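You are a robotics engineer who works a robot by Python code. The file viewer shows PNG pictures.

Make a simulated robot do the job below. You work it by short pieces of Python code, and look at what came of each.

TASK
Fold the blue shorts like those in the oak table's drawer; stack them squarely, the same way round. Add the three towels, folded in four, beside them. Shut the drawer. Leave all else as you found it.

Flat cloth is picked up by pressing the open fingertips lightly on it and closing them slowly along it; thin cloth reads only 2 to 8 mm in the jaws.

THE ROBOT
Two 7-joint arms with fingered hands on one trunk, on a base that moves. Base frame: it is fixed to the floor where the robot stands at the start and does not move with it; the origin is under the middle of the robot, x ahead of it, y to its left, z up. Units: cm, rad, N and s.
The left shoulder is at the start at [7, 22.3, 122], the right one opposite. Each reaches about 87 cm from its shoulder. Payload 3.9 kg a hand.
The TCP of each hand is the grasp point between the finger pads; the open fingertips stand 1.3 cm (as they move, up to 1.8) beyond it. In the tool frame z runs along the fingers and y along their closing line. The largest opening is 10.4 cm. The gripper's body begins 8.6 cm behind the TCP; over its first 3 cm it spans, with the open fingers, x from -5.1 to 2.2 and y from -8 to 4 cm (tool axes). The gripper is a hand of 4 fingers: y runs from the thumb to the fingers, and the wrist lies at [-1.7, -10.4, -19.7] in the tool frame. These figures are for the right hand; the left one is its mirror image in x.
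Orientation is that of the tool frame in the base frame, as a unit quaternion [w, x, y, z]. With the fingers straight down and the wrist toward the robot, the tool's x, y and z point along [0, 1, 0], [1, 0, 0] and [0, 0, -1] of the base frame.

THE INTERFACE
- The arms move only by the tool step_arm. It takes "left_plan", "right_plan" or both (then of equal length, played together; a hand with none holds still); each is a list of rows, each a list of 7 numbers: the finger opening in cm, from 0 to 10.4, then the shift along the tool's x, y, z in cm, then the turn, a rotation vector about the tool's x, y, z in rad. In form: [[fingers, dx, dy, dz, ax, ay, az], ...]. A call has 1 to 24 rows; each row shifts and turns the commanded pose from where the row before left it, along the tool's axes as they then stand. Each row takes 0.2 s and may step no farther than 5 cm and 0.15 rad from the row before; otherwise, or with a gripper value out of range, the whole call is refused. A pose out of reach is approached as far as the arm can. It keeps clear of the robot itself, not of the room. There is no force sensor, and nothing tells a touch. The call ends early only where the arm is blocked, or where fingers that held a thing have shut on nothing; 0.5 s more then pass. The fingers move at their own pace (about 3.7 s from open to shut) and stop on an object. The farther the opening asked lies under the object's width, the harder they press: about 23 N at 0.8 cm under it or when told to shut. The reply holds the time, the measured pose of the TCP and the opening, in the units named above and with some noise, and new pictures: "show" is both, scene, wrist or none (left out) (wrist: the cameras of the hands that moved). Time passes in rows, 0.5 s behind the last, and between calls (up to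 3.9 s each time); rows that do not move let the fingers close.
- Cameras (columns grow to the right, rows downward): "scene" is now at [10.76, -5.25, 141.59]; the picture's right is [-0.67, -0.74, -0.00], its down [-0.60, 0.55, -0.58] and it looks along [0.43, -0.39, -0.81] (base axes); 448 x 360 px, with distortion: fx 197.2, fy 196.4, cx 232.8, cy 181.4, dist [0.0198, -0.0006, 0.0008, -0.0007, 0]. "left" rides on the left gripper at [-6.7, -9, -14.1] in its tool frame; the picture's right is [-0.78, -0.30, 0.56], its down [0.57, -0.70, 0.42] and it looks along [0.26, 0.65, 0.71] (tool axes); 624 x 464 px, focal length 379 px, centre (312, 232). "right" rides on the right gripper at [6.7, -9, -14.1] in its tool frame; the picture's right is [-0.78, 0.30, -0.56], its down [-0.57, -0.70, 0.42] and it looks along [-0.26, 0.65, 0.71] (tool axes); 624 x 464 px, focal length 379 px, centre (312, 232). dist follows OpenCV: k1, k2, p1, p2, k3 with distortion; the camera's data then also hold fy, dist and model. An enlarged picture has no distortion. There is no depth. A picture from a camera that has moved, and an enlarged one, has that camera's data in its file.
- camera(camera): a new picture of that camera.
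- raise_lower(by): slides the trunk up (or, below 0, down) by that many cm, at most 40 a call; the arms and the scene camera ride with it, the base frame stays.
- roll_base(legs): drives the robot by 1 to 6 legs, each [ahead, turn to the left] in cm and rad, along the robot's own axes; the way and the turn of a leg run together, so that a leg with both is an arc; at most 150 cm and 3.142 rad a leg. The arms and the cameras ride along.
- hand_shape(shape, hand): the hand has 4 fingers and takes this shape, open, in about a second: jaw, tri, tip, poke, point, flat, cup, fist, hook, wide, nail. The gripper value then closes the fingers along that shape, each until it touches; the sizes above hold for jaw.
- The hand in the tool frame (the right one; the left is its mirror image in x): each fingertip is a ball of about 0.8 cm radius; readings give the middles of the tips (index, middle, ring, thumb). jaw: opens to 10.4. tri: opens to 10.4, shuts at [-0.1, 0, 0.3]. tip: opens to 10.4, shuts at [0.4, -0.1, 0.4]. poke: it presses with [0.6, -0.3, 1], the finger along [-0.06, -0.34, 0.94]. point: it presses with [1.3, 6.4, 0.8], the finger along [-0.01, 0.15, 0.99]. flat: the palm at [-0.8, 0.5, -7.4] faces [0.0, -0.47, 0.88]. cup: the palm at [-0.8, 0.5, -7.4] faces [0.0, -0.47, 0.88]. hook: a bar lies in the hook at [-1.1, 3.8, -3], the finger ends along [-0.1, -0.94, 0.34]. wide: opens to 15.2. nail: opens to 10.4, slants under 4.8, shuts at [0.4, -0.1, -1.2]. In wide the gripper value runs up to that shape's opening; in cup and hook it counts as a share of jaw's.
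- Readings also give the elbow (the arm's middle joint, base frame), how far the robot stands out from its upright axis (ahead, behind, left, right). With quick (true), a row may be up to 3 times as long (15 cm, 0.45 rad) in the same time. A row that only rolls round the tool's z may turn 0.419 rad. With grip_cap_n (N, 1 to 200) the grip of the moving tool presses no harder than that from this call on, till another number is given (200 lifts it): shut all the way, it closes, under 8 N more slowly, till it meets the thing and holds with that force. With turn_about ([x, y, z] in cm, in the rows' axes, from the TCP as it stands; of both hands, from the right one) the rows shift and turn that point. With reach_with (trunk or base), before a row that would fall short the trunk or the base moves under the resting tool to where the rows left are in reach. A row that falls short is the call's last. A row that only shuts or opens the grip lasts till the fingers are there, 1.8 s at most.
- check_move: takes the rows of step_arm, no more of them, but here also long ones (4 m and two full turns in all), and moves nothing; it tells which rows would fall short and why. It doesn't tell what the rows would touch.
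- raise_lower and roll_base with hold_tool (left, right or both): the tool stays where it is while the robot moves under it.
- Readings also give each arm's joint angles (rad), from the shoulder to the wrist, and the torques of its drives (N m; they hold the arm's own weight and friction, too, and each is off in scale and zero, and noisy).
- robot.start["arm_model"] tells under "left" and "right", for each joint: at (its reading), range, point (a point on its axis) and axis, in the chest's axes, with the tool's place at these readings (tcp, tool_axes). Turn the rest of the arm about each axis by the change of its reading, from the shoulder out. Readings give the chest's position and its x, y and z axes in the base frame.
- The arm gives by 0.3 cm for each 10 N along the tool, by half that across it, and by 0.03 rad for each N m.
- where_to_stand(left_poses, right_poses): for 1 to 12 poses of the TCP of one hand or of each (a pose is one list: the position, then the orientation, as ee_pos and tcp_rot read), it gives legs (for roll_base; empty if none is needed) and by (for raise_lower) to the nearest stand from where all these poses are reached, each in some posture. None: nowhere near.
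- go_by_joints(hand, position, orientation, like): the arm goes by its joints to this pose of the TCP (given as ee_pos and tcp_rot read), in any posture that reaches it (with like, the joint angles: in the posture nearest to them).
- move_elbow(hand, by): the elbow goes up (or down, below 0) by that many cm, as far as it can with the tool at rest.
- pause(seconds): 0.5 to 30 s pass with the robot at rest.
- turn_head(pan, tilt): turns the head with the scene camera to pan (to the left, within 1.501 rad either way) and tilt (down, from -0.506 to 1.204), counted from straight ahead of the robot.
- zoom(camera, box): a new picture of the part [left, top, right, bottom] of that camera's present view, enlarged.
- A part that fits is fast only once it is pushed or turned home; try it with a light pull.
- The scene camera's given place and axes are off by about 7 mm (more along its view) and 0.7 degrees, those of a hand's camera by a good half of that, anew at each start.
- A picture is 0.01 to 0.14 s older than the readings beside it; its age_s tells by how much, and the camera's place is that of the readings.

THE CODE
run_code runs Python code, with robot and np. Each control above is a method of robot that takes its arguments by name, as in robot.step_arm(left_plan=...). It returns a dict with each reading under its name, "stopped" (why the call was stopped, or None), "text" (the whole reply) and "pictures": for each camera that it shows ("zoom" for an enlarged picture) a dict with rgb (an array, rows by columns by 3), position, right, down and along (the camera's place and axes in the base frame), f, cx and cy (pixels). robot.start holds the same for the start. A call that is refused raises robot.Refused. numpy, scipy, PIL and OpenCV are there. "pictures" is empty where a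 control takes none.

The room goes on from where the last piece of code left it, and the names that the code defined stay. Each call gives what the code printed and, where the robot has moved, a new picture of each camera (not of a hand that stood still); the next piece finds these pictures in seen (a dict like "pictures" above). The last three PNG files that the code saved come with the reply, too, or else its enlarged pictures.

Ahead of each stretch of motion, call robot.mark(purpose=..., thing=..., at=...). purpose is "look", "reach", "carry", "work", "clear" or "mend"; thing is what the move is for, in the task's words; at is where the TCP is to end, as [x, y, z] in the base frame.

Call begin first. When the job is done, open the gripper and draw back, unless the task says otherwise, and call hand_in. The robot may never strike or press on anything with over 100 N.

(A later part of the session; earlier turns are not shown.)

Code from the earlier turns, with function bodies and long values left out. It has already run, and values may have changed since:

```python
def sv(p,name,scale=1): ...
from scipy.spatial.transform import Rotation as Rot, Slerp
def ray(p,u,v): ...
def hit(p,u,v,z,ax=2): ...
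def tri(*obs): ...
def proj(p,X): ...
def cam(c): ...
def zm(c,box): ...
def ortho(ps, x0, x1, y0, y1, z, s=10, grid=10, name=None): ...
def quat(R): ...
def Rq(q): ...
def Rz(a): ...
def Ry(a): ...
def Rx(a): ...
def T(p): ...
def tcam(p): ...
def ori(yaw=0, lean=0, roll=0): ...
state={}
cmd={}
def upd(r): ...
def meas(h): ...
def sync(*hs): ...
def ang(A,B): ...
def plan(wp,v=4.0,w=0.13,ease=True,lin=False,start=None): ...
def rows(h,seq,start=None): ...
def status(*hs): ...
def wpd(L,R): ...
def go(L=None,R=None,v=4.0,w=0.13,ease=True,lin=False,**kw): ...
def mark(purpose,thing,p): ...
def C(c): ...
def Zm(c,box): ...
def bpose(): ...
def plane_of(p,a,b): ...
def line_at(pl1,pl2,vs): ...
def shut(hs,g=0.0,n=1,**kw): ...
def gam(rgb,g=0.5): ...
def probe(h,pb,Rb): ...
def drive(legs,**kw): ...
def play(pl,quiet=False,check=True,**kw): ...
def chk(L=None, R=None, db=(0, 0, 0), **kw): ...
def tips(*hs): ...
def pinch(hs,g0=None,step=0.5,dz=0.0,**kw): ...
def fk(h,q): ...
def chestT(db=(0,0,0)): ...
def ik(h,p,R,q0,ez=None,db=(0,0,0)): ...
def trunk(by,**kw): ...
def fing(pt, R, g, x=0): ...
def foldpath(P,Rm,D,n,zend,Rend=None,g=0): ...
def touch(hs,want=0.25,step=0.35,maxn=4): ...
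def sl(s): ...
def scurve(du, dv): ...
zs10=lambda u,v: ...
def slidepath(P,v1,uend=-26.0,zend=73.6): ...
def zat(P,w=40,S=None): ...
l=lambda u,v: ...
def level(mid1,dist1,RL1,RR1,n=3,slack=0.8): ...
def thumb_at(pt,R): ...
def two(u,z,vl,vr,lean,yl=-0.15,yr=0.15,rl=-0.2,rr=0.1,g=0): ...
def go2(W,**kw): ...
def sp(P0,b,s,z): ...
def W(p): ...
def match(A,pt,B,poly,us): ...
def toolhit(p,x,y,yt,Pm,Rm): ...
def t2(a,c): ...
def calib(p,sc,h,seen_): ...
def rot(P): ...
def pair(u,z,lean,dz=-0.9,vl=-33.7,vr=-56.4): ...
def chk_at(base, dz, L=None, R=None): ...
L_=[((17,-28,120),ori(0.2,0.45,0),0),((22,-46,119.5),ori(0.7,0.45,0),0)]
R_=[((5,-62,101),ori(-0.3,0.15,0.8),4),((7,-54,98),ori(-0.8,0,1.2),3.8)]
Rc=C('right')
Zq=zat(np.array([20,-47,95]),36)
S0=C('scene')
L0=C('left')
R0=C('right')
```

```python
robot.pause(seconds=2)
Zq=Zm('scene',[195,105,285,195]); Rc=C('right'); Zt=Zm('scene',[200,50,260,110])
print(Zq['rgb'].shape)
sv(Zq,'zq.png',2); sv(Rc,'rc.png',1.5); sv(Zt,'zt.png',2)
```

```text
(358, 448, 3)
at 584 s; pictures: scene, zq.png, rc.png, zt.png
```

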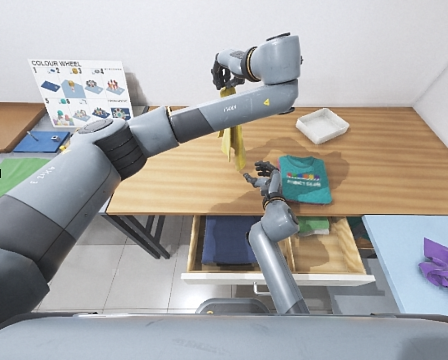

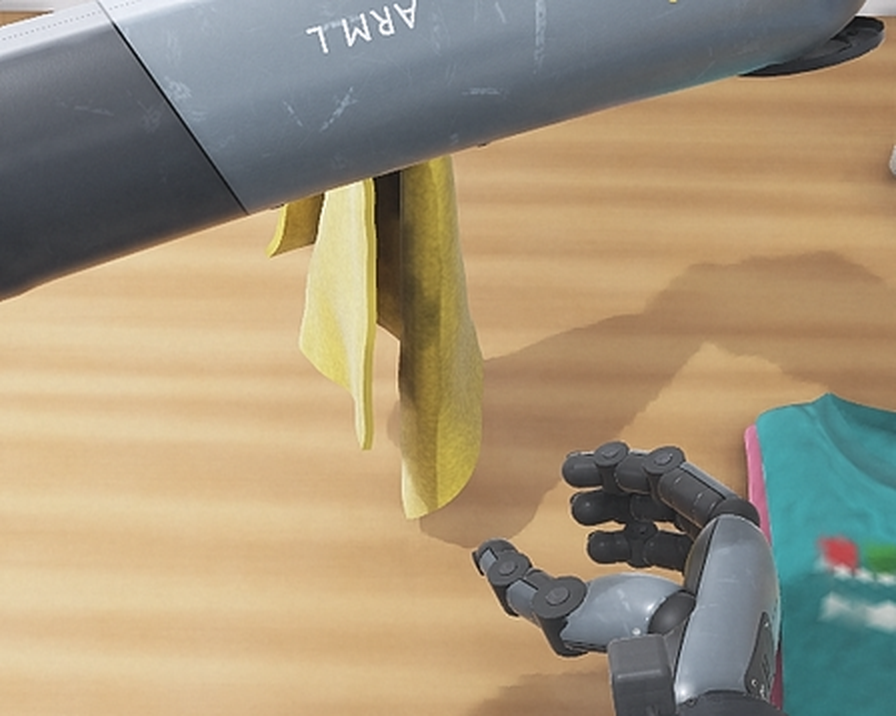

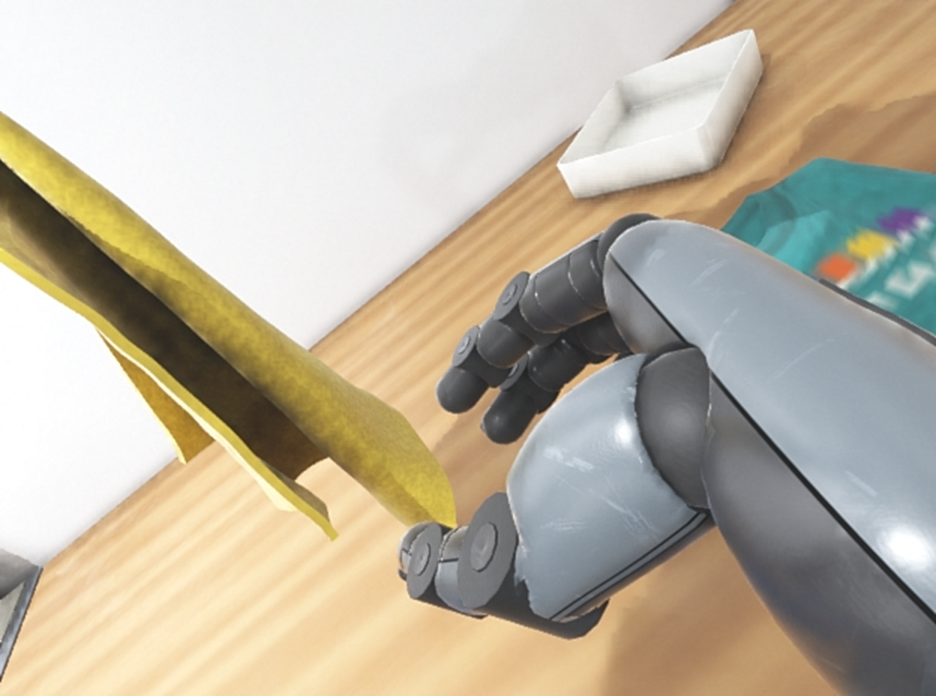

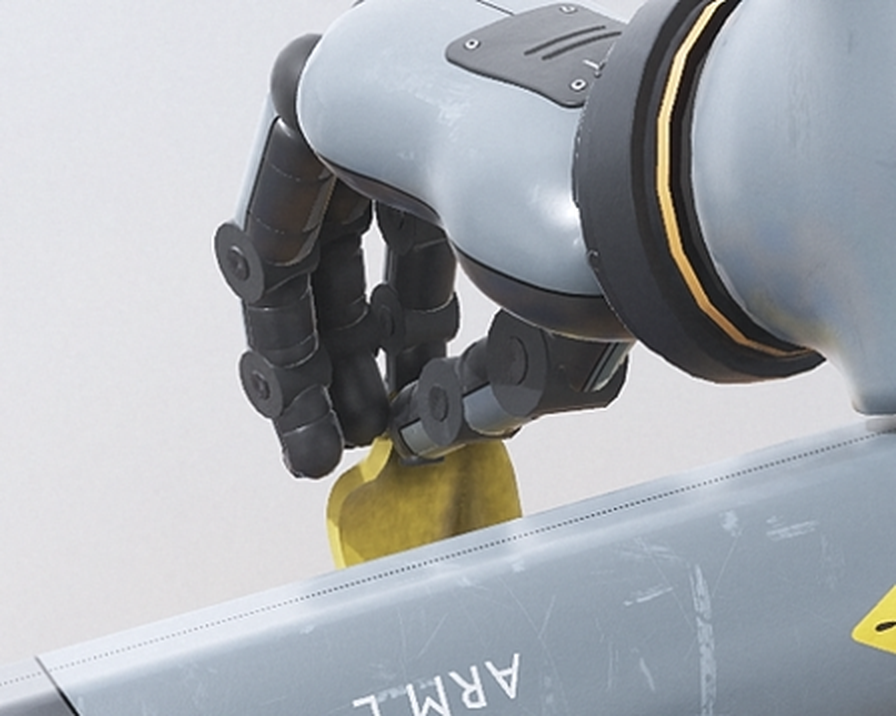

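```python
oz=calib(Zq,2,'right',dict(index=(579,470),middle=(587,507),ring=(603,547),thumb=(489,558)))
orc=calib(Rc,1.5,'right',dict(index=(458,393),middle=(503,422),thumb=(424,545)))
print(oz,orc)
def t2(a,b): return tri((Zq,*(np.array(a)/2+oz)),(Rc,*(np.array(b)/1.5+orc)))
for n,a,b in [('A',(367,448),(333,538)),('root',(302,348),(283,510)),('B',(270,255),(184,463)),('notch',(398,340),(325,457)),('low',(415,516),(430,535))]:
    X,e=t2(a,b); print(n,X.round(1),e,np.linalg.norm(X-cmd['left'][0]).round(1))
# edge e of flap A: points on right-cam image matched along epipolar lines
poly=np.array([(367,448),(367,400),(370,330),(372,280),(368,230),(368,180)])
for b in [(320,517),(250,462),(180,402),(100,320),(0,252)]:
    best=None
    for i in range(len(poly)-1):
        for s in np.linspace(0,1,30):
            a=poly[i]+(poly[i+1]-poly[i])*s; X,e=t2(a,b)
            if best is None or e[0]<best[1][0]: best=(X,e,a)
    print(b,best[0].round(1),best[1],best[2].round())
Zl=Zm('left',[250,200,624,464]); sv(Zl,'zl.png',1.5)
Zr=Zm('right',[0,150,320,400]); sv(Zr,'zr.png',1.5)
```

```text
[-3.64  7.64] [ 7.65 -3.23]
A [ 16.5 -46.3  91.9] [0.03, 0.03] 28.2
root [ 25.  -42.7  89.8] [0.19, 0.19] 30.0
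B [ 24.5 -41.4  96.8] [0.23, 0.23] 23.3
notch [ 23.2 -47.6  92.1] [0.39, 0.39] 27.5
low [ 16.8 -49.2  86.9] [0.64, 0.64] 33.1
(320, 517) [ 17.4 -46.4  92.7] [0.0, 0.0] [367. 423.]
(250, 462) [ 16.4 -46.5  98. ] [0.01, 0.01] [369. 361.]
(180, 402) [ 16.  -46.7 102.2] [0.0, 0.0] [371. 299.]
(100, 320) [ 17.4 -46.6 106.2] [0.0, 0.0] [368. 204.]
(0, 252) [ 14.8 -46.9 109.8] [0.2, 0.2] [368. 180.]
at 587 s; pictures: zl.png, zr.png
```

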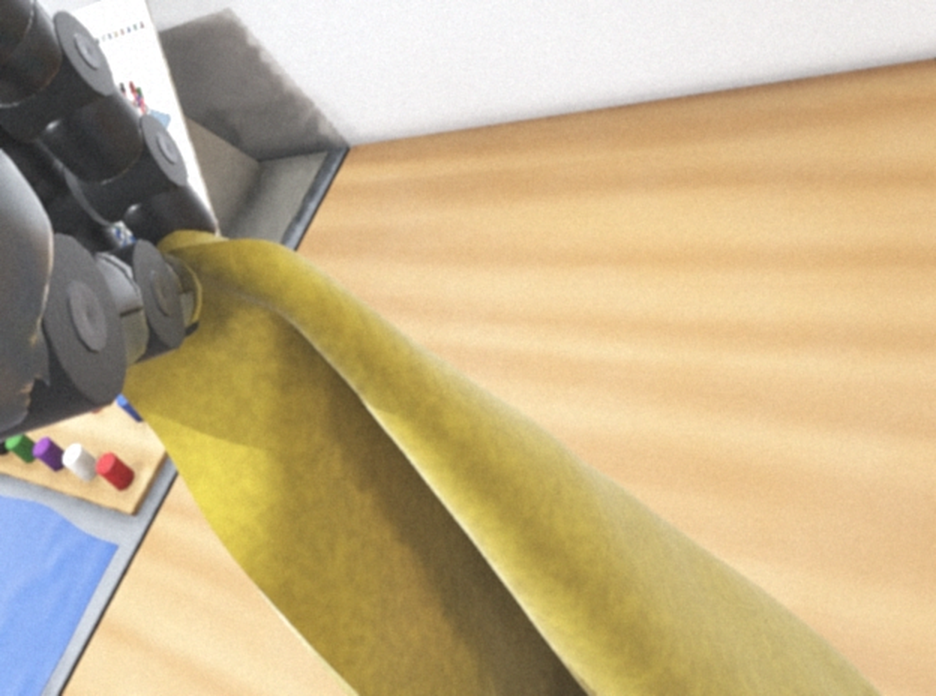

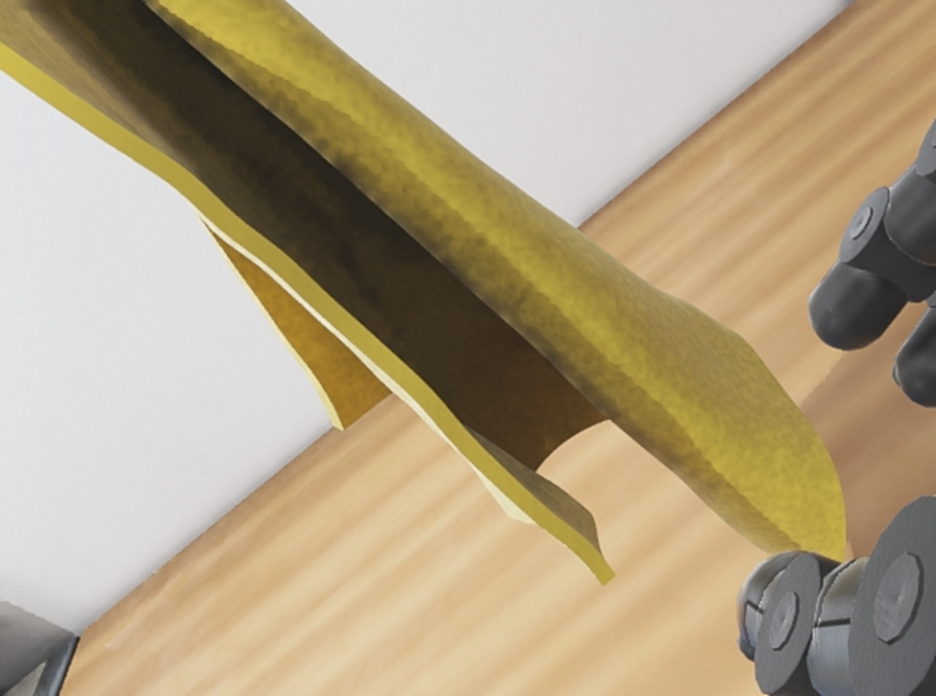

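```python
print(np.round(Zq['position'],1),np.round(Rc['position'],1))
def mt(b,poly):
    poly=np.array(poly,float); best=None
    for i in range(len(poly)-1):
        for s in np.linspace(0,1,40):
            a=poly[i]+(poly[i+1]-poly[i])*s; X,e=t2(a,b)
            if best is None or e[0]<best[1][0]: best=(X,e,a)
    print(b,best[0].round(1),best[1],best[2].round())
for a,b in [((483,360),(400,408)),((483,360),(355,385)),((400,378),(375,497))]:
    X,e=t2(a,b); print(a,b,X.round(1),e)
print('left sil')
for b in [(405,523),(370,492),(330,457),(250,392),(150,295)]: mt(b,[(405,516),(402,440),(399,378),(401,330),(400,250),(402,170)])
print('right sil')
for b in [(455,520),(445,470),(400,408),(355,385),(300,340),(200,258)]: mt(b,[(430,515),(462,490),(480,440),(483,360),(468,305),(458,240),(452,155)])
print('bottom')
for b in [(326,505),(293,480),(283,510)]: mt(b,[(360,448),(350,388),(302,348)])
# horizontal cuts
for z in (92,94,96):
    print(z,'Zq',[hit(Zq,*(np.array(a)/2+oz),z).round(1)[:2].tolist() for a in [(400,400),(483,400)]])
```

```text
[-33.3 -47.9 149.6] [ -6.8 -54.8 109.3]
(483, 360) (400, 408) [ 23.2 -52.3  91. ] [0.15, 0.15]
(483, 360) (355, 385) [ 17.4 -51.9  97.1] [0.17, 0.17]
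(400, 378) (375, 497) [ 26.2 -47.4  85.6] [0.77, 0.77]
left sil
(405, 523) [ 21.4 -48.1  85.5] [0.01, 0.01] [403. 458.]
(370, 492) [ 21.5 -48.   88.9] [0.01, 0.01] [401. 411.]
(330, 457) [ 21.2 -47.9  92.8] [0.0, 0.0] [400. 364.]
(250, 392) [ 19.4 -48.   99.4] [0.0, 0.0] [401. 291.]
(150, 295) [ 19.6 -48.  105.5] [0.01, 0.01] [402. 182.]
right sil
(455, 520) [ 18.9 -50.9  85.2] [0.01, 0.01] [455. 495.]
(445, 470) [ 21.6 -52.2  86.5] [0.01, 0.01] [480. 441.]
(400, 408) [ 29.1 -52.   87.6] [0.0, 0.0] [474. 326.]
(355, 385) [ 22.8 -51.5  94.5] [0.0, 0.0] [471. 316.]
(300, 340) [ 24.2 -50.7  98.1] [0.0, 0.0] [458. 240.]
(200, 258) [ 21.9 -50.2 105.1] [0.03, 0.03] [452. 155.]
bottom
(326, 505) [ 24.5 -44.7  88.2] [0.0, 0.0] [339. 379.]
(293, 480) [ 18.8 -45.9  94.2] [0.52, 0.52] [350. 388.]
(283, 510) [ 16.7 -45.7  94.8] [0.01, 0.01] [353. 403.]
92 Zq [[19.5, -48.0], [19.5, -52.1]]
94 Zq [[17.7, -47.9], [17.7, -51.9]]
96 Zq [[15.8, -47.9], [15.8, -51.8]]
at 587 s; pictures: none, as the robot has not moved
```

```python
RG=ori(-1.22,0,1.18)
for dv in (0,-2):
    chk(R=[((12.5,-47.6+dv,94.6),RG,3.4),((18.7,-45.7+dv,94.1),RG,3.2)])
```

```text
6 rows; ['every row is in reach']
6 rows; ['every row is in reach']
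at 587 s; pictures: scene
```

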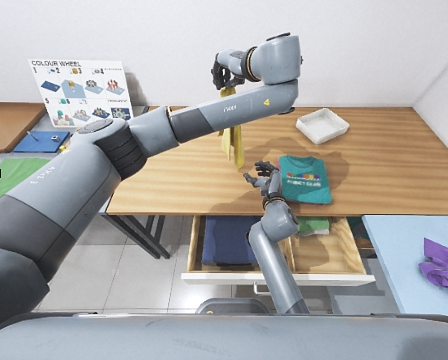

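```python
mark('reach','yellow towel',(18.7,-45.7,94.1))
go(R=[((12.8,-47.2,94.5),RG,3.4),((18.7,-45.7,94.1),RG,3.2)],v=3.0)
Zq=Zm('scene',[195,120,275,184]); Rc=C('right')
sv(Zq,'zq.png',2); Zr=Zm('right',[150,200,450,430]); sv(Zr,'zr.png',1.5)
```

```text
right at [ 18.84 -45.64  94.05] err [ 0.14  0.06 -0.05] aerr 0.004 gap 3.24 q [ 0.38 -0.02 -0.83  1.11 -1.04 -1.15  2.99] tq [12.59 -5.56  2.51  7.49 -1.17 -0.07 -0.09]
at 591 s; pictures: scene, right, zq.png, zr.png
```

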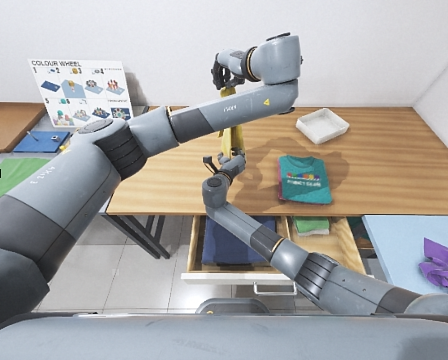

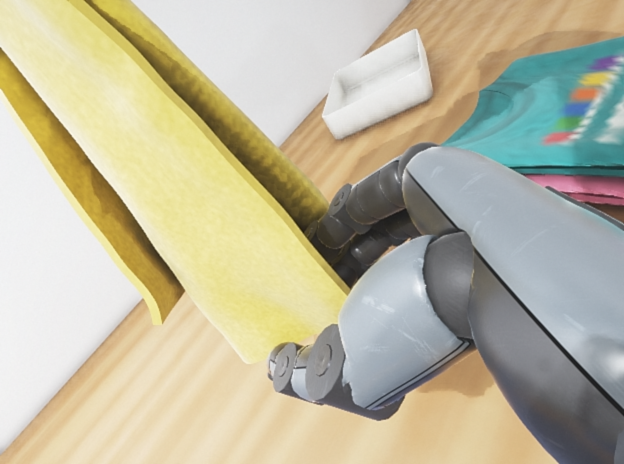

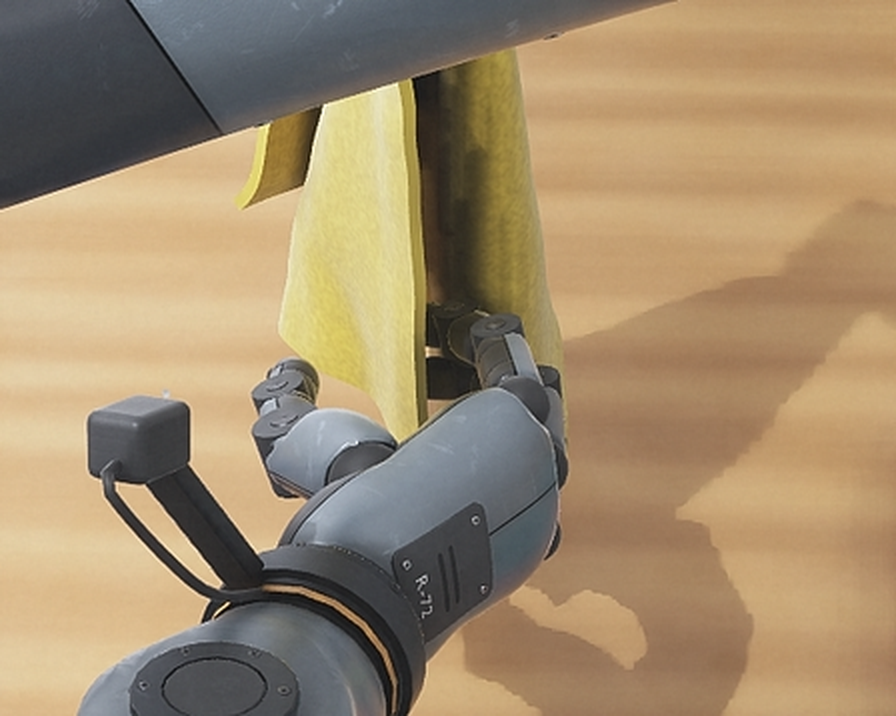

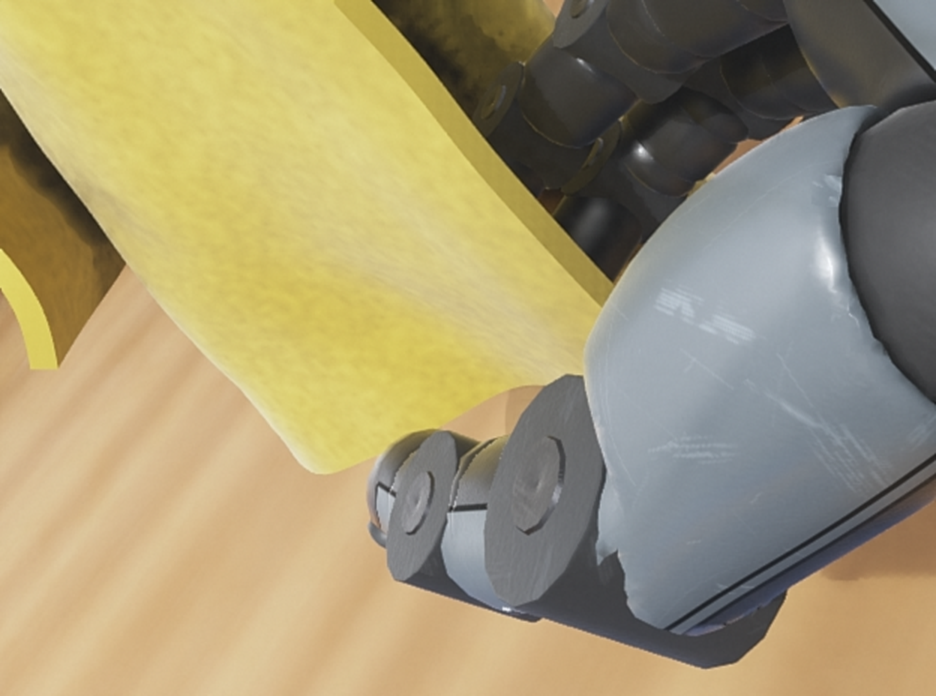

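```python
Pm,Rm=meas('right')
print(np.array(state['right_fingertips']))
for yt in (0,0.7,1.4):
    print(yt,[toolhit(Rc,*(np.array(b)+orc),yt,Pm,Rm).round(1)[[0,2]].tolist() for b in [(200,115),(260,188),(305,240),(345,290),(322,325),(290,342)]])
oz=calib(Zq,2,'right',dict(thumb=(300,378),index=(437,318)))
print(oz)
def t3(a,b): return tri((Zq,*(np.array(a)/2+oz)),(Rc,*(np.array(b)+orc)))
for n,a,b in [('root',(280,335),(250,364)),('B',(240,207),(158,324)),('kink',(378,398),(322,324))]:
    X,e=t3(a,b); print(n,X.round(1),e,(Rm.T@(X-Pm)).round(1))
```

```text
[[ 0.94  2.37  0.45]
 [-1.09  2.38  0.37]
 [-3.19  2.42  0.  ]
 [-0.06 -2.42  0.28]]
0 [[8.2, -5.6], [5.4, -4.6], [2.8, -3.8], [-0.0, -2.8], [-1.3, 0.4], [-1.5, 3.6]]
0.7 [[8.3, -5.0], [5.3, -3.9], [2.5, -3.1], [-0.6, -1.9], [-1.9, 1.5], [-2.1, 5.0]]
1.4 [[8.4, -4.3], [5.2, -3.2], [2.2, -2.3], [-1.1, -1.1], [-2.5, 2.7], [-2.7, 6.4]]
[-7.99 13.33]
root [ 20.8 -42.3  93.4] [0.07, 0.07] [ 0.5 -2.5  3. ]
B [ 23.  -41.2  97.3] [0.12, 0.12] [ 5.1 -2.8  3.8]
kink [ 18.6 -45.7  92.7] [0.12, 0.12] [-1.3  0.   0.3]
at 591 s; pictures: none, as the robot has not moved
```

```python
p=np.array([18.7,-45.7,95.0])
play({'right':[(p,RG,2.6),(p,RG,0),(p,RG,0),(p,RG,0)]})
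Zq=Zm('scene',[195,120,275,184]); sv(Zq,'zq.png',2)
print(robot.start['arm_model']['left'])
```

```text
right at [ 18.9  -45.66  94.9 ] err [ 0.2   0.04 -0.1 ] aerr 0.005 gap 0.0 q [ 0.38 -0.02 -0.82  1.14 -1.03 -1.16  2.96] tq [12.63 -5.77  2.36  7.56 -1.22  0.04 -0.03]
{'at': [-0.02199, -0.1028, -0.80966, 2.05338, -0.52709, -1.60553, 0.62692], 'range': [[-1.15192, 2.96706], [-0.40143, 2.56563], [-2.56563, 2.56563], [0.03491, 2.51327], [-2.86234, 2.86234], [-2.00713, 2.00713], [-3.00197, 3.00197]], 'point': [[6.99, 15.37, 0.01], [6.95, 22.32, 0.0], [6.77, 21.43, -8.62], [8.44, 17.22, -28.58], [16.17, 9.56, -25.5], [33.55, 0.96, -11.4], [36.86, 0.97, -15.78]], 'axis': [[0.0, -0.9554, -0.2954], [0.9998, 0.0065, -0.0209], [0.0201, 0.1028, 0.9945], [-0.718, -0.6908, 0.0859], [-0.6257, 0.5863, -0.5145], [-0.4671, -0.8099, -0.3549], [-0.6027, -0.002, 0.798]], 'slides': [False, False, False, False, False, False, False], 'tcp': [44.02, -0.68, -31.04], 'tool_axes': [[-0.0013, 1.0, 0.0015], [1.0, 0.0013, 0.0011], [0.0011, 0.0015, -1.0]]}
at 595 s; pictures: scene, right, zq.png
```

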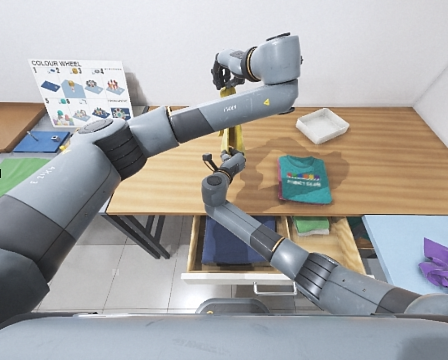

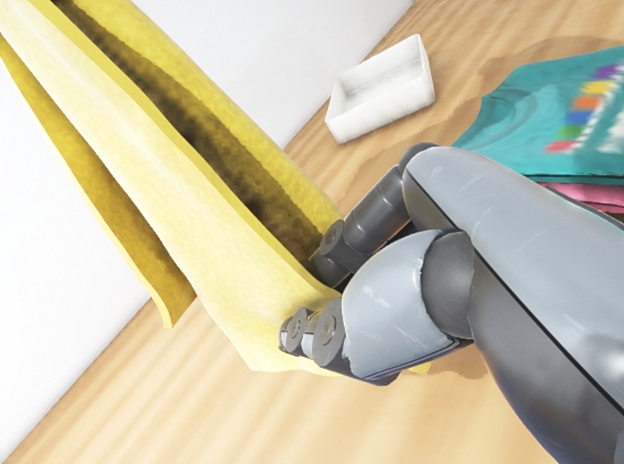

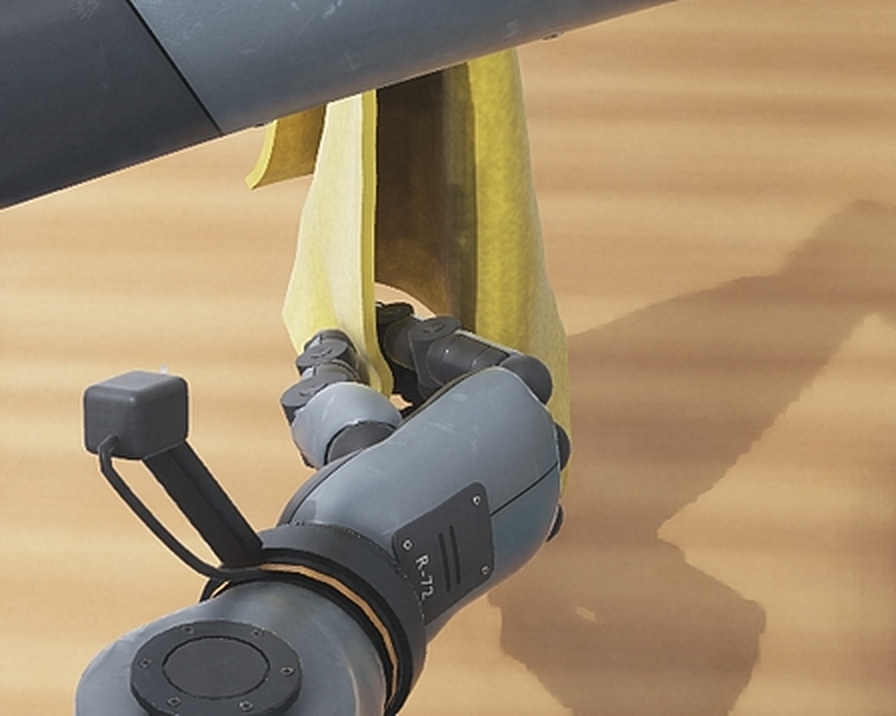

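```python
L_,R_=level([25,-45,110],23.8,ori(-0.15,0.5,-0.3),ori(0.1,0.5,0.15),n=4,slack=0.8)
chk(L=L_,R=R_,v=3.0)
mark('work','yellow towel',R_[-1][0])
go(L=L_,R=R_,v=3.0)
Zq=zat((24,-45,100),55); sv(Zq,'zq.png',2)
```

```text
13 rows; ['every row is in reach']
left at [ 25.14 -33.09 109.88] err [ 0.14  0.01 -0.12] aerr 0.002 gap 0.11 q [ 0.74  1.04 -0.92  1.74  0.38 -0.46  1.22] tq [16.57  7.65  9.43  2.19 -0.95  0.43 -0.11]
right at [ 25.16 -56.83 109.9 ] err [ 0.16  0.07 -0.1 ] aerr 0.004 gap 0.0 q [ 0.8   0.84 -0.95  1.75  0.15 -0.8   1.29] tq [16.79  5.52 10.42  3.31 -1.34  0.29  0.07]
at 600 s; pictures: scene, right, left, zq.png
```

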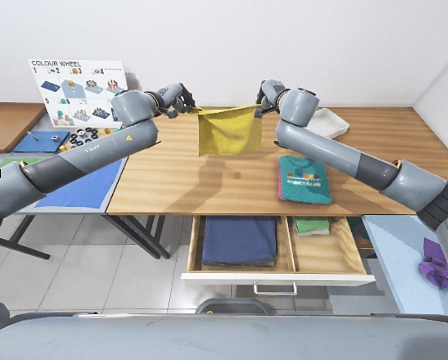

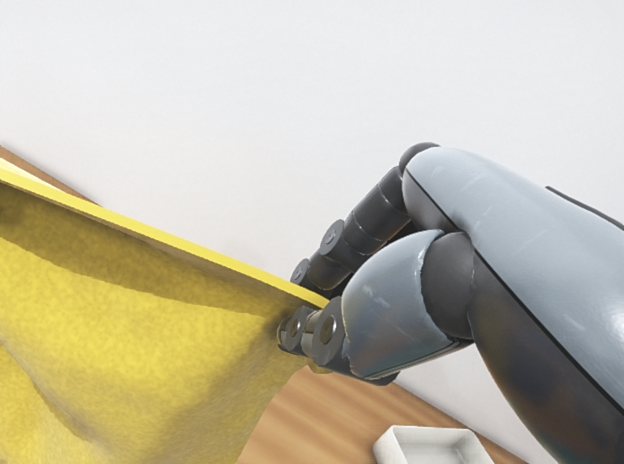

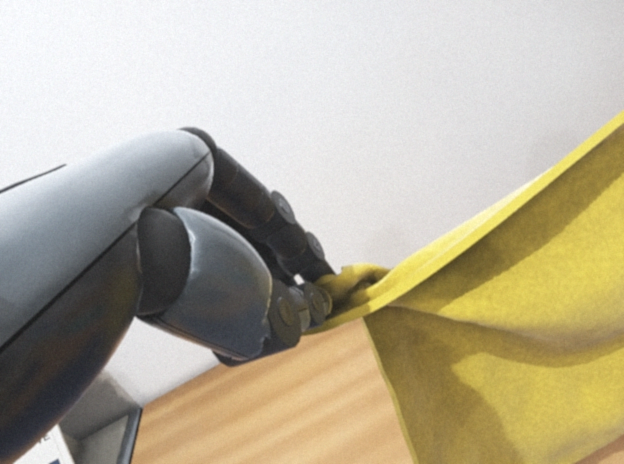

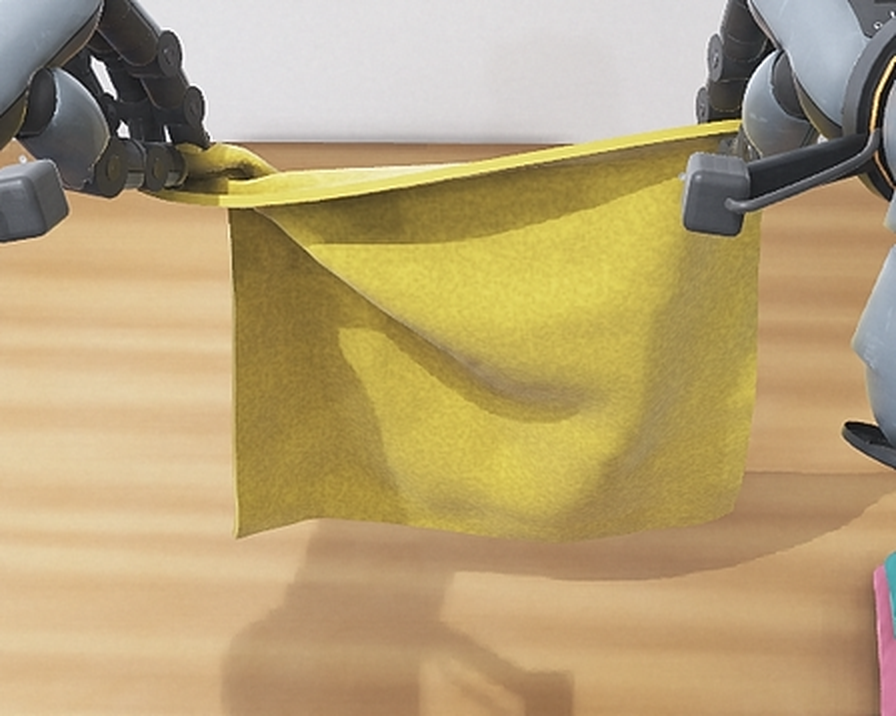

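```python
def swing(aL,aR,RL1,RR1,n=4,slack=0.6):
    a,b=cmd['left'][0],cmd['right'][0]; m0=(a+b)/2; d0=a-b; l0=np.linalg.norm(d0); d0=d0/l0
    aL=np.array(aL,float); aR=np.array(aR,float); m1=(aL+aR)/2; d1=aL-aR; l1=np.linalg.norm(d1); d1/=l1; om=np.arccos(d0@d1)
    L_=[];R_=[]
    for s in np.arange(1,n+1)/n:
        d=(np.sin((1-s)*om)*d0+np.sin(s*om)*d1)/np.sin(om); l=l0+(l1-l0)*s-(slack if s<1 else 0); m=m0+(m1-m0)*s
        L_.append((m+d*l/2,Slerp([0,1],Rot.from_matrix([cmd['left'][1],RL1]))(s).as_matrix(),0)); R_.append((m-d*l/2,Slerp([0,1],Rot.from_matrix([cmd['right'][1],RR1]))(s).as_matrix(),0))
    return L_,R_
LG=ori(0.35,0,-1.15); RHd=ori(0.1,0.4,0.0)
L_,R_=swing((23,-44.5,96.3),(23.5,-48.5,119.5),LG,RHd)
chk(L=L_,R=R_,v=3.0)
print([np.round(q[0],1).tolist() for q in L_],[np.round(q[0],1).tolist() for q in R_])
```

```text
9 rows; ['every row is in reach']
[[24.5, -34.5, 105.5], [24.0, -36.9, 101.5], [23.5, -40.4, 98.4], [23.0, -44.5, 96.3]] [[24.6, -56.2, 113.4], [24.3, -54.6, 116.4], [23.9, -51.8, 118.4], [23.5, -48.5, 119.5]]
at 603 s; pictures: scene
```

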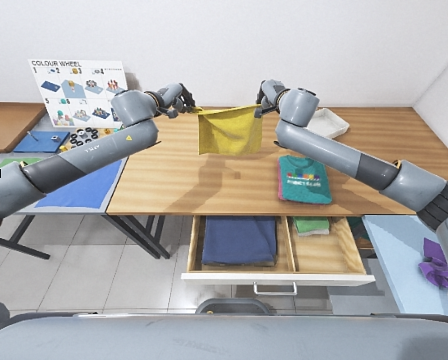

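```python
L_,R_=swing((23,-44.5,97.3),(23.5,-48.5,120.5),LG,RHd)
mark('mend','yellow towel',(23,-44.5,97.3))
go(L=L_,R=R_,v=3.0,quiet=True)
pL=cmd['left'][0].copy()
play({'left':[(pL,LG,3.0),(pL+[-0.3,1.2,0],LG,4.0),(pL+[-0.9,3.2,0.2],LG,4.0),(pL+[-1.5,5.5,0.4],LG,4.0),(pL+[-1.8,6.8,0.5],LG,4.0)]})
Zq=zat((22,-45,101),45); sv(Zq,'zq.png',2)
```

```text
left at [ 21.37 -37.71  97.67] err [ 0.17 -0.01 -0.13] aerr 0.007 gap 3.73 q [ 0.33  0.63 -0.65  1.58  0.41 -0.25  1.61] tq [14.56  4.4   6.32  6.86 -1.01  1.03  0.01]
at 608 s; pictures: scene, right, left, zq.png
```

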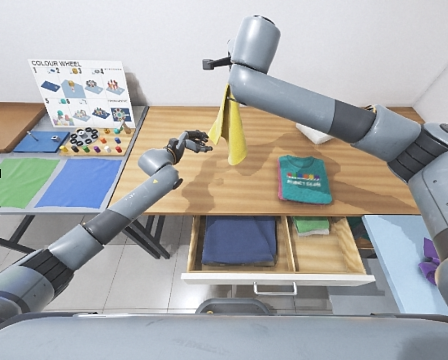

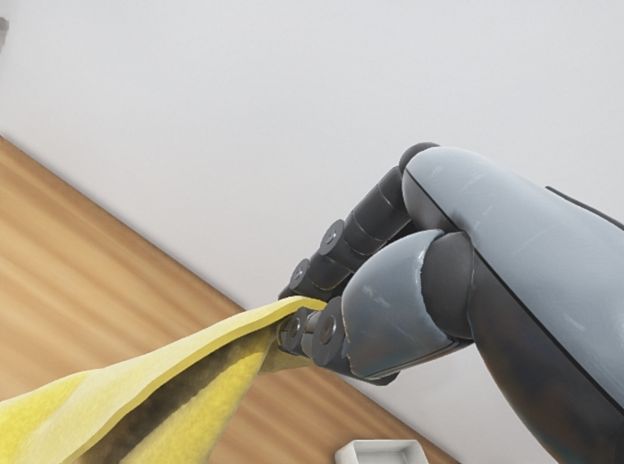

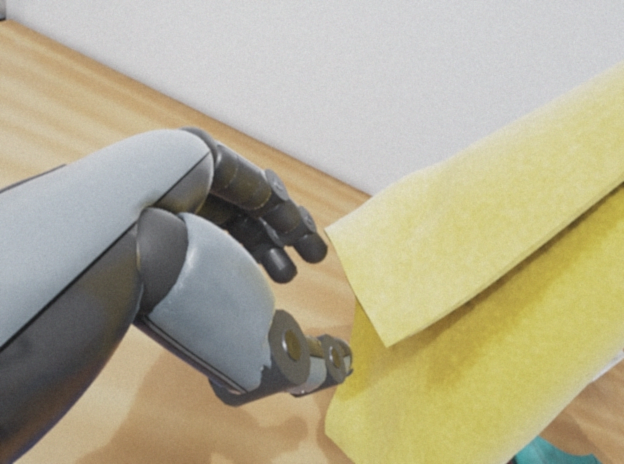

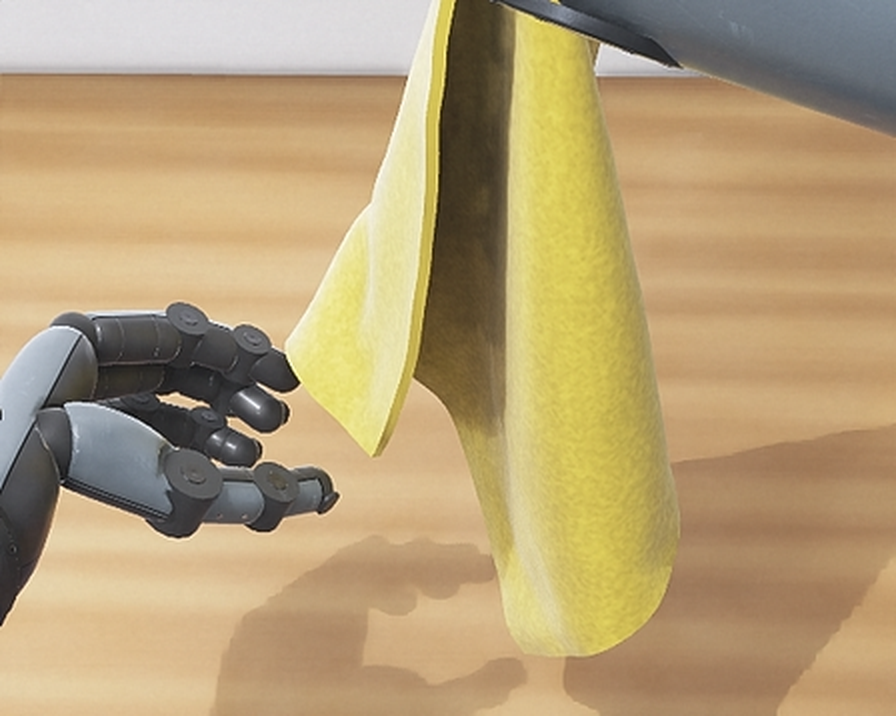

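```python
Zq=zat((22,-45,101),45); Lc=C('left'); sv(Zq,'zq.png',2); sv(Lc,'lc.png',1.5)
```

```text
at 613 s; pictures: zq.png, lc.png
```

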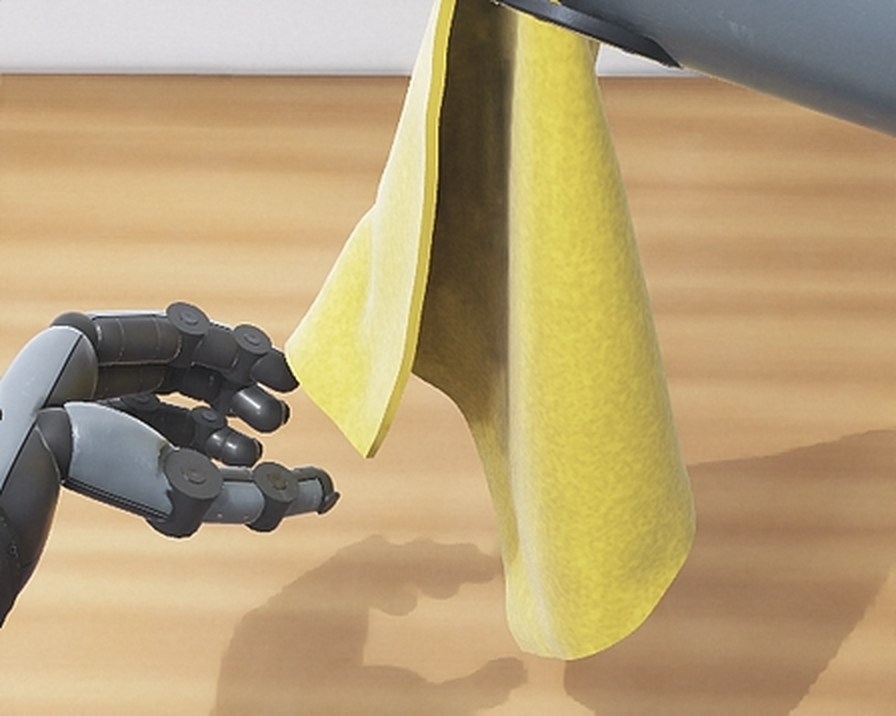

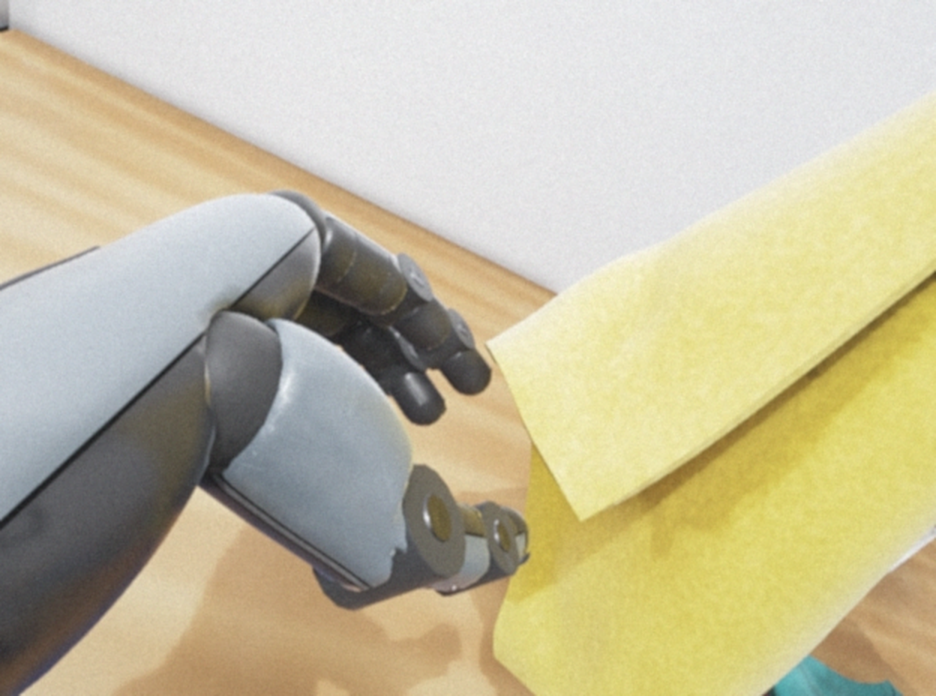

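```python
oz=calib(Zq,2,'left',dict(index=(280,371),middle=(268,412),ring=(242,448),thumb=(316,488)))
olc=calib(Lc,1.5,'left',dict(index=(468,372),middle=(424,402),thumb=(505,535)))
print(oz,olc)
def t2(a,b): return tri((Zq,*(np.array(a)/2+oz)),(Lc,*(np.array(b)/1.5+olc)))
for n,a,b in [('P',(369,457),(581,520)),('root',(285,348),(487,345))]:
    X,e=t2(a,b); print(n,X.round(1),e,np.linalg.norm(X-cmd['right'][0]).round(1))
for b in [(640,490),(700,450),(780,390),(860,325),(936,268)]: mt(b,[(369,457),(390,410),(408,360),(420,280),(428,180),(436,70),(446,0)])
print('bottom')
for b in [(555,475),(530,432),(505,380)]: mt(b,[(369,457),(340,425),(300,382),(285,348)])
```

```text
[-9.25  2.76] [3.41 7.55]
P [ 19.4 -41.   98.5] [0.02, 0.02] 23.6
root [ 24.5 -37.6  99.3] [0.1, 0.1] 23.9
(640, 490) [ 19.5 -41.8 100.3] [0.0, 0.0] [387. 417.]
(700, 450) [ 19.9 -42.5 102.1] [0.01, 0.01] [403. 373.]
(780, 390) [ 20.2 -43.1 104.6] [0.0, 0.0] [415. 311.]
(860, 325) [ 20.5 -43.4 106.9] [0.01, 0.01] [422. 252.]
(936, 268) [ 20.6 -43.6 108.8] [0.0, 0.0] [426. 203.]
bottom
(555, 475) [ 20.5 -40.1  98.8] [0.0, 0.0] [344. 430.]
(530, 432) [ 21.6 -39.2  99. ] [0.0, 0.0] [321. 404.]
(505, 380) [ 23.  -38.1  99.4] [0.01, 0.01] [295. 370.]
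at 613 s; pictures: none, as the robot has not moved
```

```python
Pc=np.array([19.4,-41.0,98.5]); e1=np.array([0.765,0.616,0.19]); e2=np.array([0.127,-0.38,0.916])
X=Pc+2.4*(e1+e2); print(X)
for yaw,lean,roll in [(1.3,0.2,-1.15),(1.5,0.2,-1.1),(1.5,0,-1.1),(1.7,0.2,-1.0),(1.7,0,-1.0),(1.7,0.3,-1.1)]:
    Rg=ori(yaw,lean,roll); tg=X-Rg[:,1]*0.6
    print(yaw,lean,roll,Rg[:,2].round(2),Rg[:,1].round(2),end=' ')
    chk(L=[((15.5,-36.5,100.5),ori(0.9,lean/2,roll),4.2),(tg-Rg[:,2]*6.5,Rg,4.2),(tg,Rg,4.2)])
```

```text
[ 21.54 -40.43 101.15]
1.3 0.2 -1.15 [ 0.9  -0.17 -0.4 ] [0.26 0.94 0.2 ] 11 rows; ['every row is in reach']
1.5 0.2 -1.1 [ 0.9   0.03 -0.44] [0.07 0.98 0.2 ] 12 rows; ['every row is in reach']
1.5 0 -1.1 [ 0.89 -0.06 -0.45] [0.07 1.   0.  ] 12 rows; ['every row is in reach']
1.7 0.2 -1.0 [ 0.82  0.21 -0.53] [-0.13  0.97  0.2 ] 14 rows; ['every row is in reach']
1.7 0 -1.0 [ 0.83  0.11 -0.54] [-0.13  0.99  0.  ] 14 rows; ['every row is in reach']
1.7 0.3 -1.1 [ 0.87  0.25 -0.43] [-0.12  0.95  0.3 ] 14 rows; ['every row is in reach']
at 615 s; pictures: scene
```

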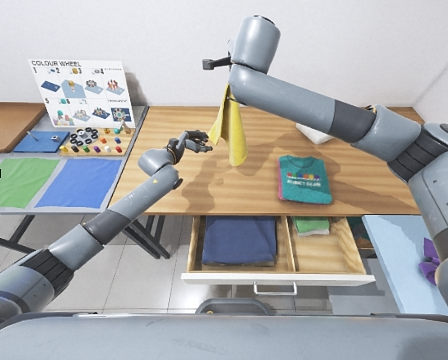

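```python
Rg=ori(1.68,0.25,-1.12); tg=X-Rg[:,1]*0.4
print(tg,tg-Rg[:,2]*6.0)
way=[((18,-35.8,98.6),ori(0.7,0.05,-1.15),4.0),((14.8,-38.2,101.4),ori(1.2,0.15,-1.13),4.0),(tg-Rg[:,2]*5.5+[0,-0.3,-0.7],Rg,4.0),(tg,Rg,4.0)]
mark('reach','yellow towel',tg)
go(L=way,v=3.0)
Zq=zat((21,-42,102),32); sv(Zq,'zq.png',2); Lc=C('left')
```

```text
[ 21.58 -40.82 101.06] [ 16.29 -42.05 103.59]
left at [ 21.76 -40.82 100.96] err [ 0.18  0.   -0.1 ] aerr 0.006 gap 3.75 q [ 0.67 -0.02 -0.85  0.94 -0.86 -1.67  2.87] tq [15.42 -2.25  2.89  7.12 -1.42 -0.18 -0.08]
at 620 s; pictures: scene, left, zq.png
```

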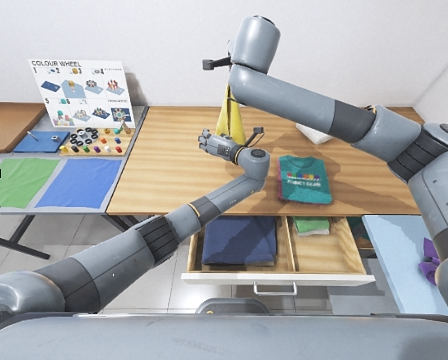

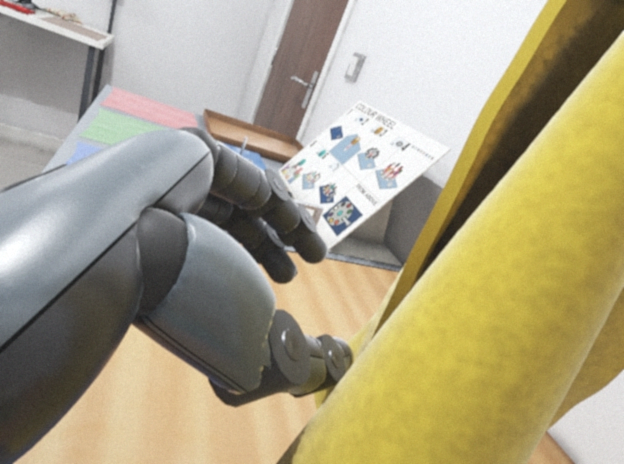

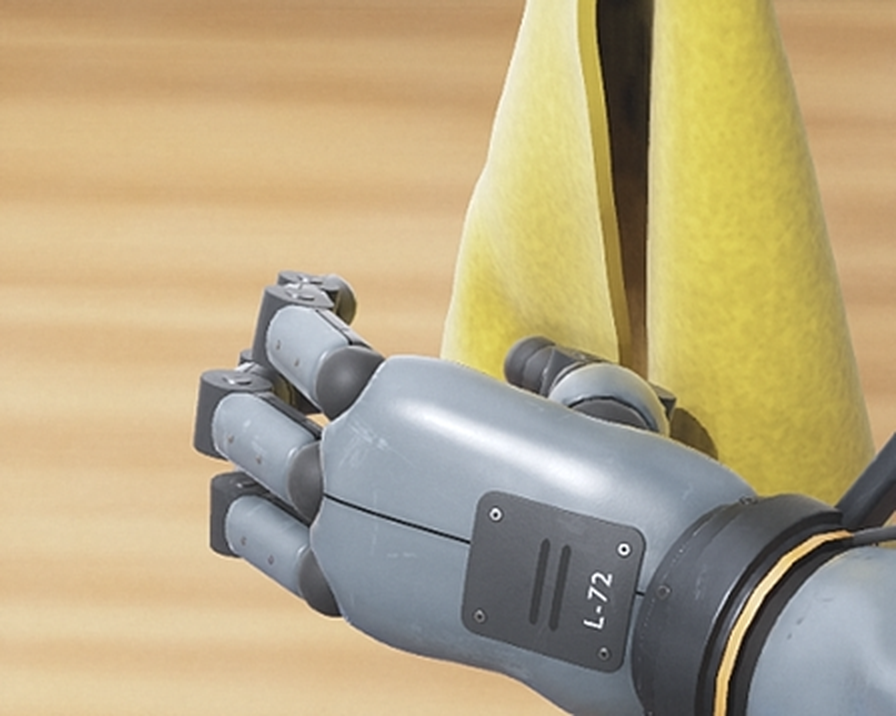

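```python
mark('mend','yellow towel',(15.5,-41.5,102.5))
go(L=[((15.5,-41.5,102.5),ori(1.35,0.15,-1.13),4.0)],v=3.0)
Zq=zat((21,-44,102),36); sv(Zq,'zq.png',2); Lc=C('left'); sv(Lc,'lc.png',1.5)
```

```text
left at [ 15.63 -41.48 102.38] err [ 0.13  0.02 -0.12] aerr 0.006 gap 3.75 q [ 0.37  0.24 -0.91  1.56 -0.88 -1.49  2.71] tq [12.57 -2.85  3.77  7.45 -1.47 -0.03  0.  ]
at 623 s; pictures: scene, left, zq.png, lc.png
```

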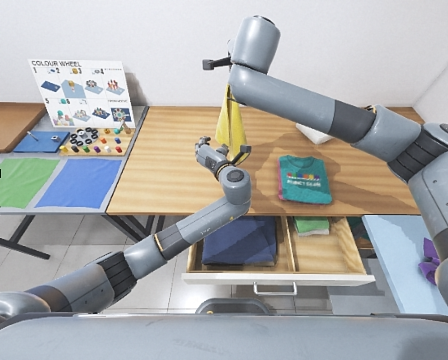

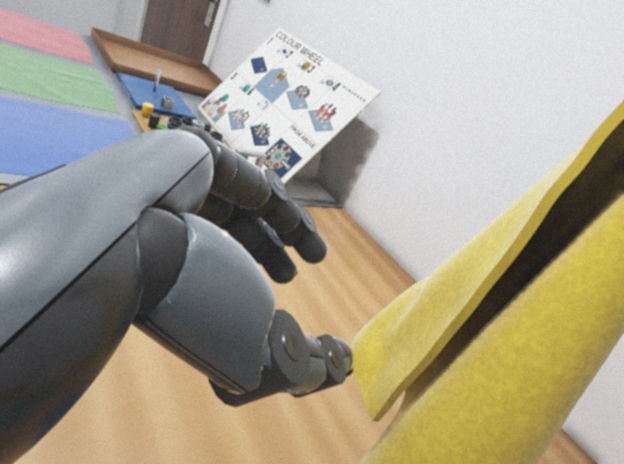

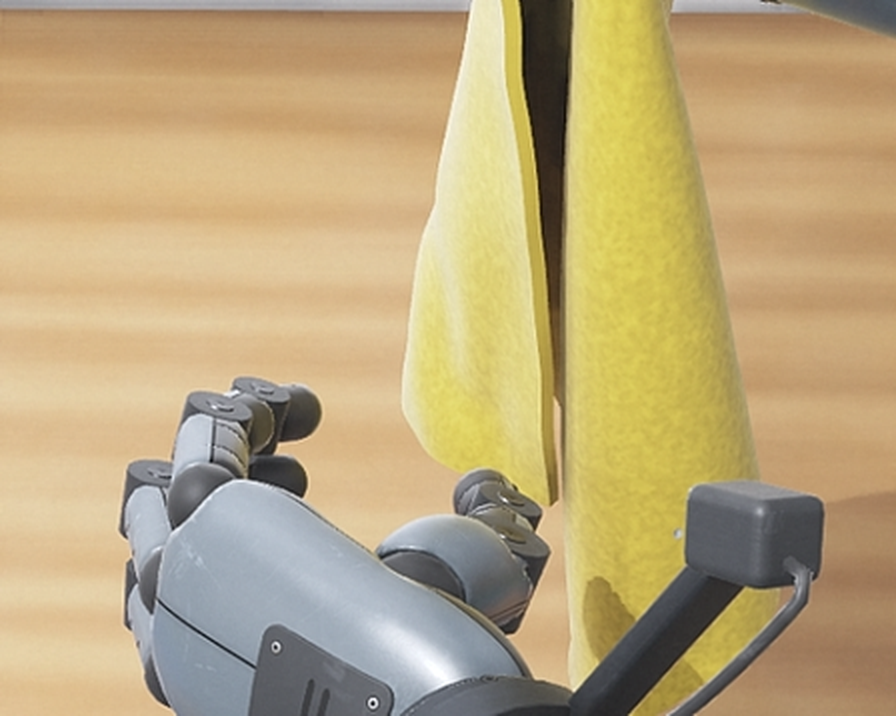

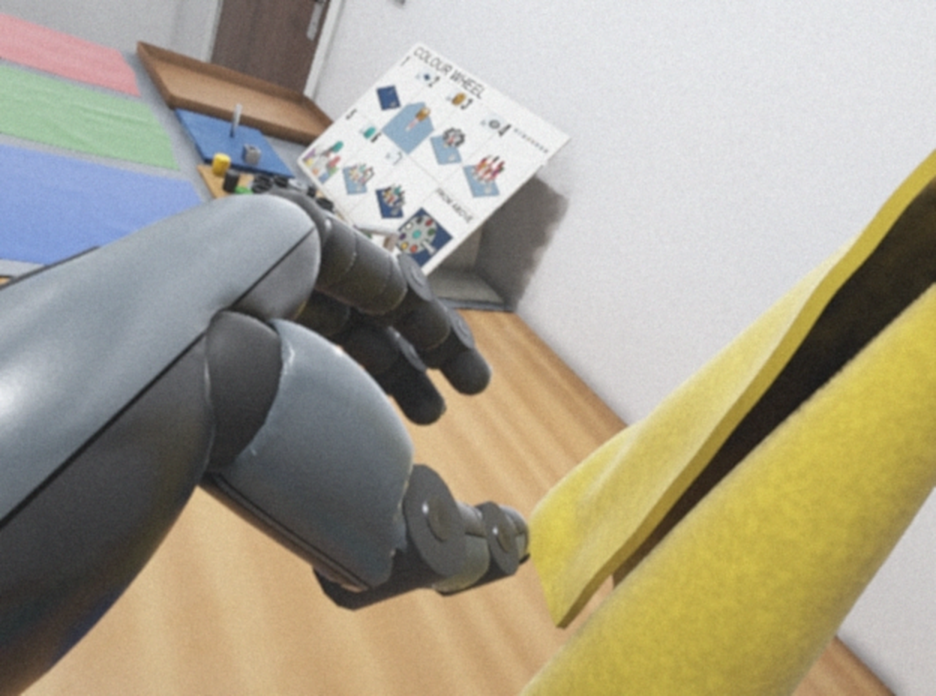

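```python
Zq=zat((21,-44,102),36); sv(Zq,'zq.png',2); Lc=C('left'); sv(Lc,'lc.png',1.5); Rc=C('right'); sv(Rc,'rc.png',1.5)
```

```text
at 628 s; pictures: zq.png, lc.png, rc.png
```

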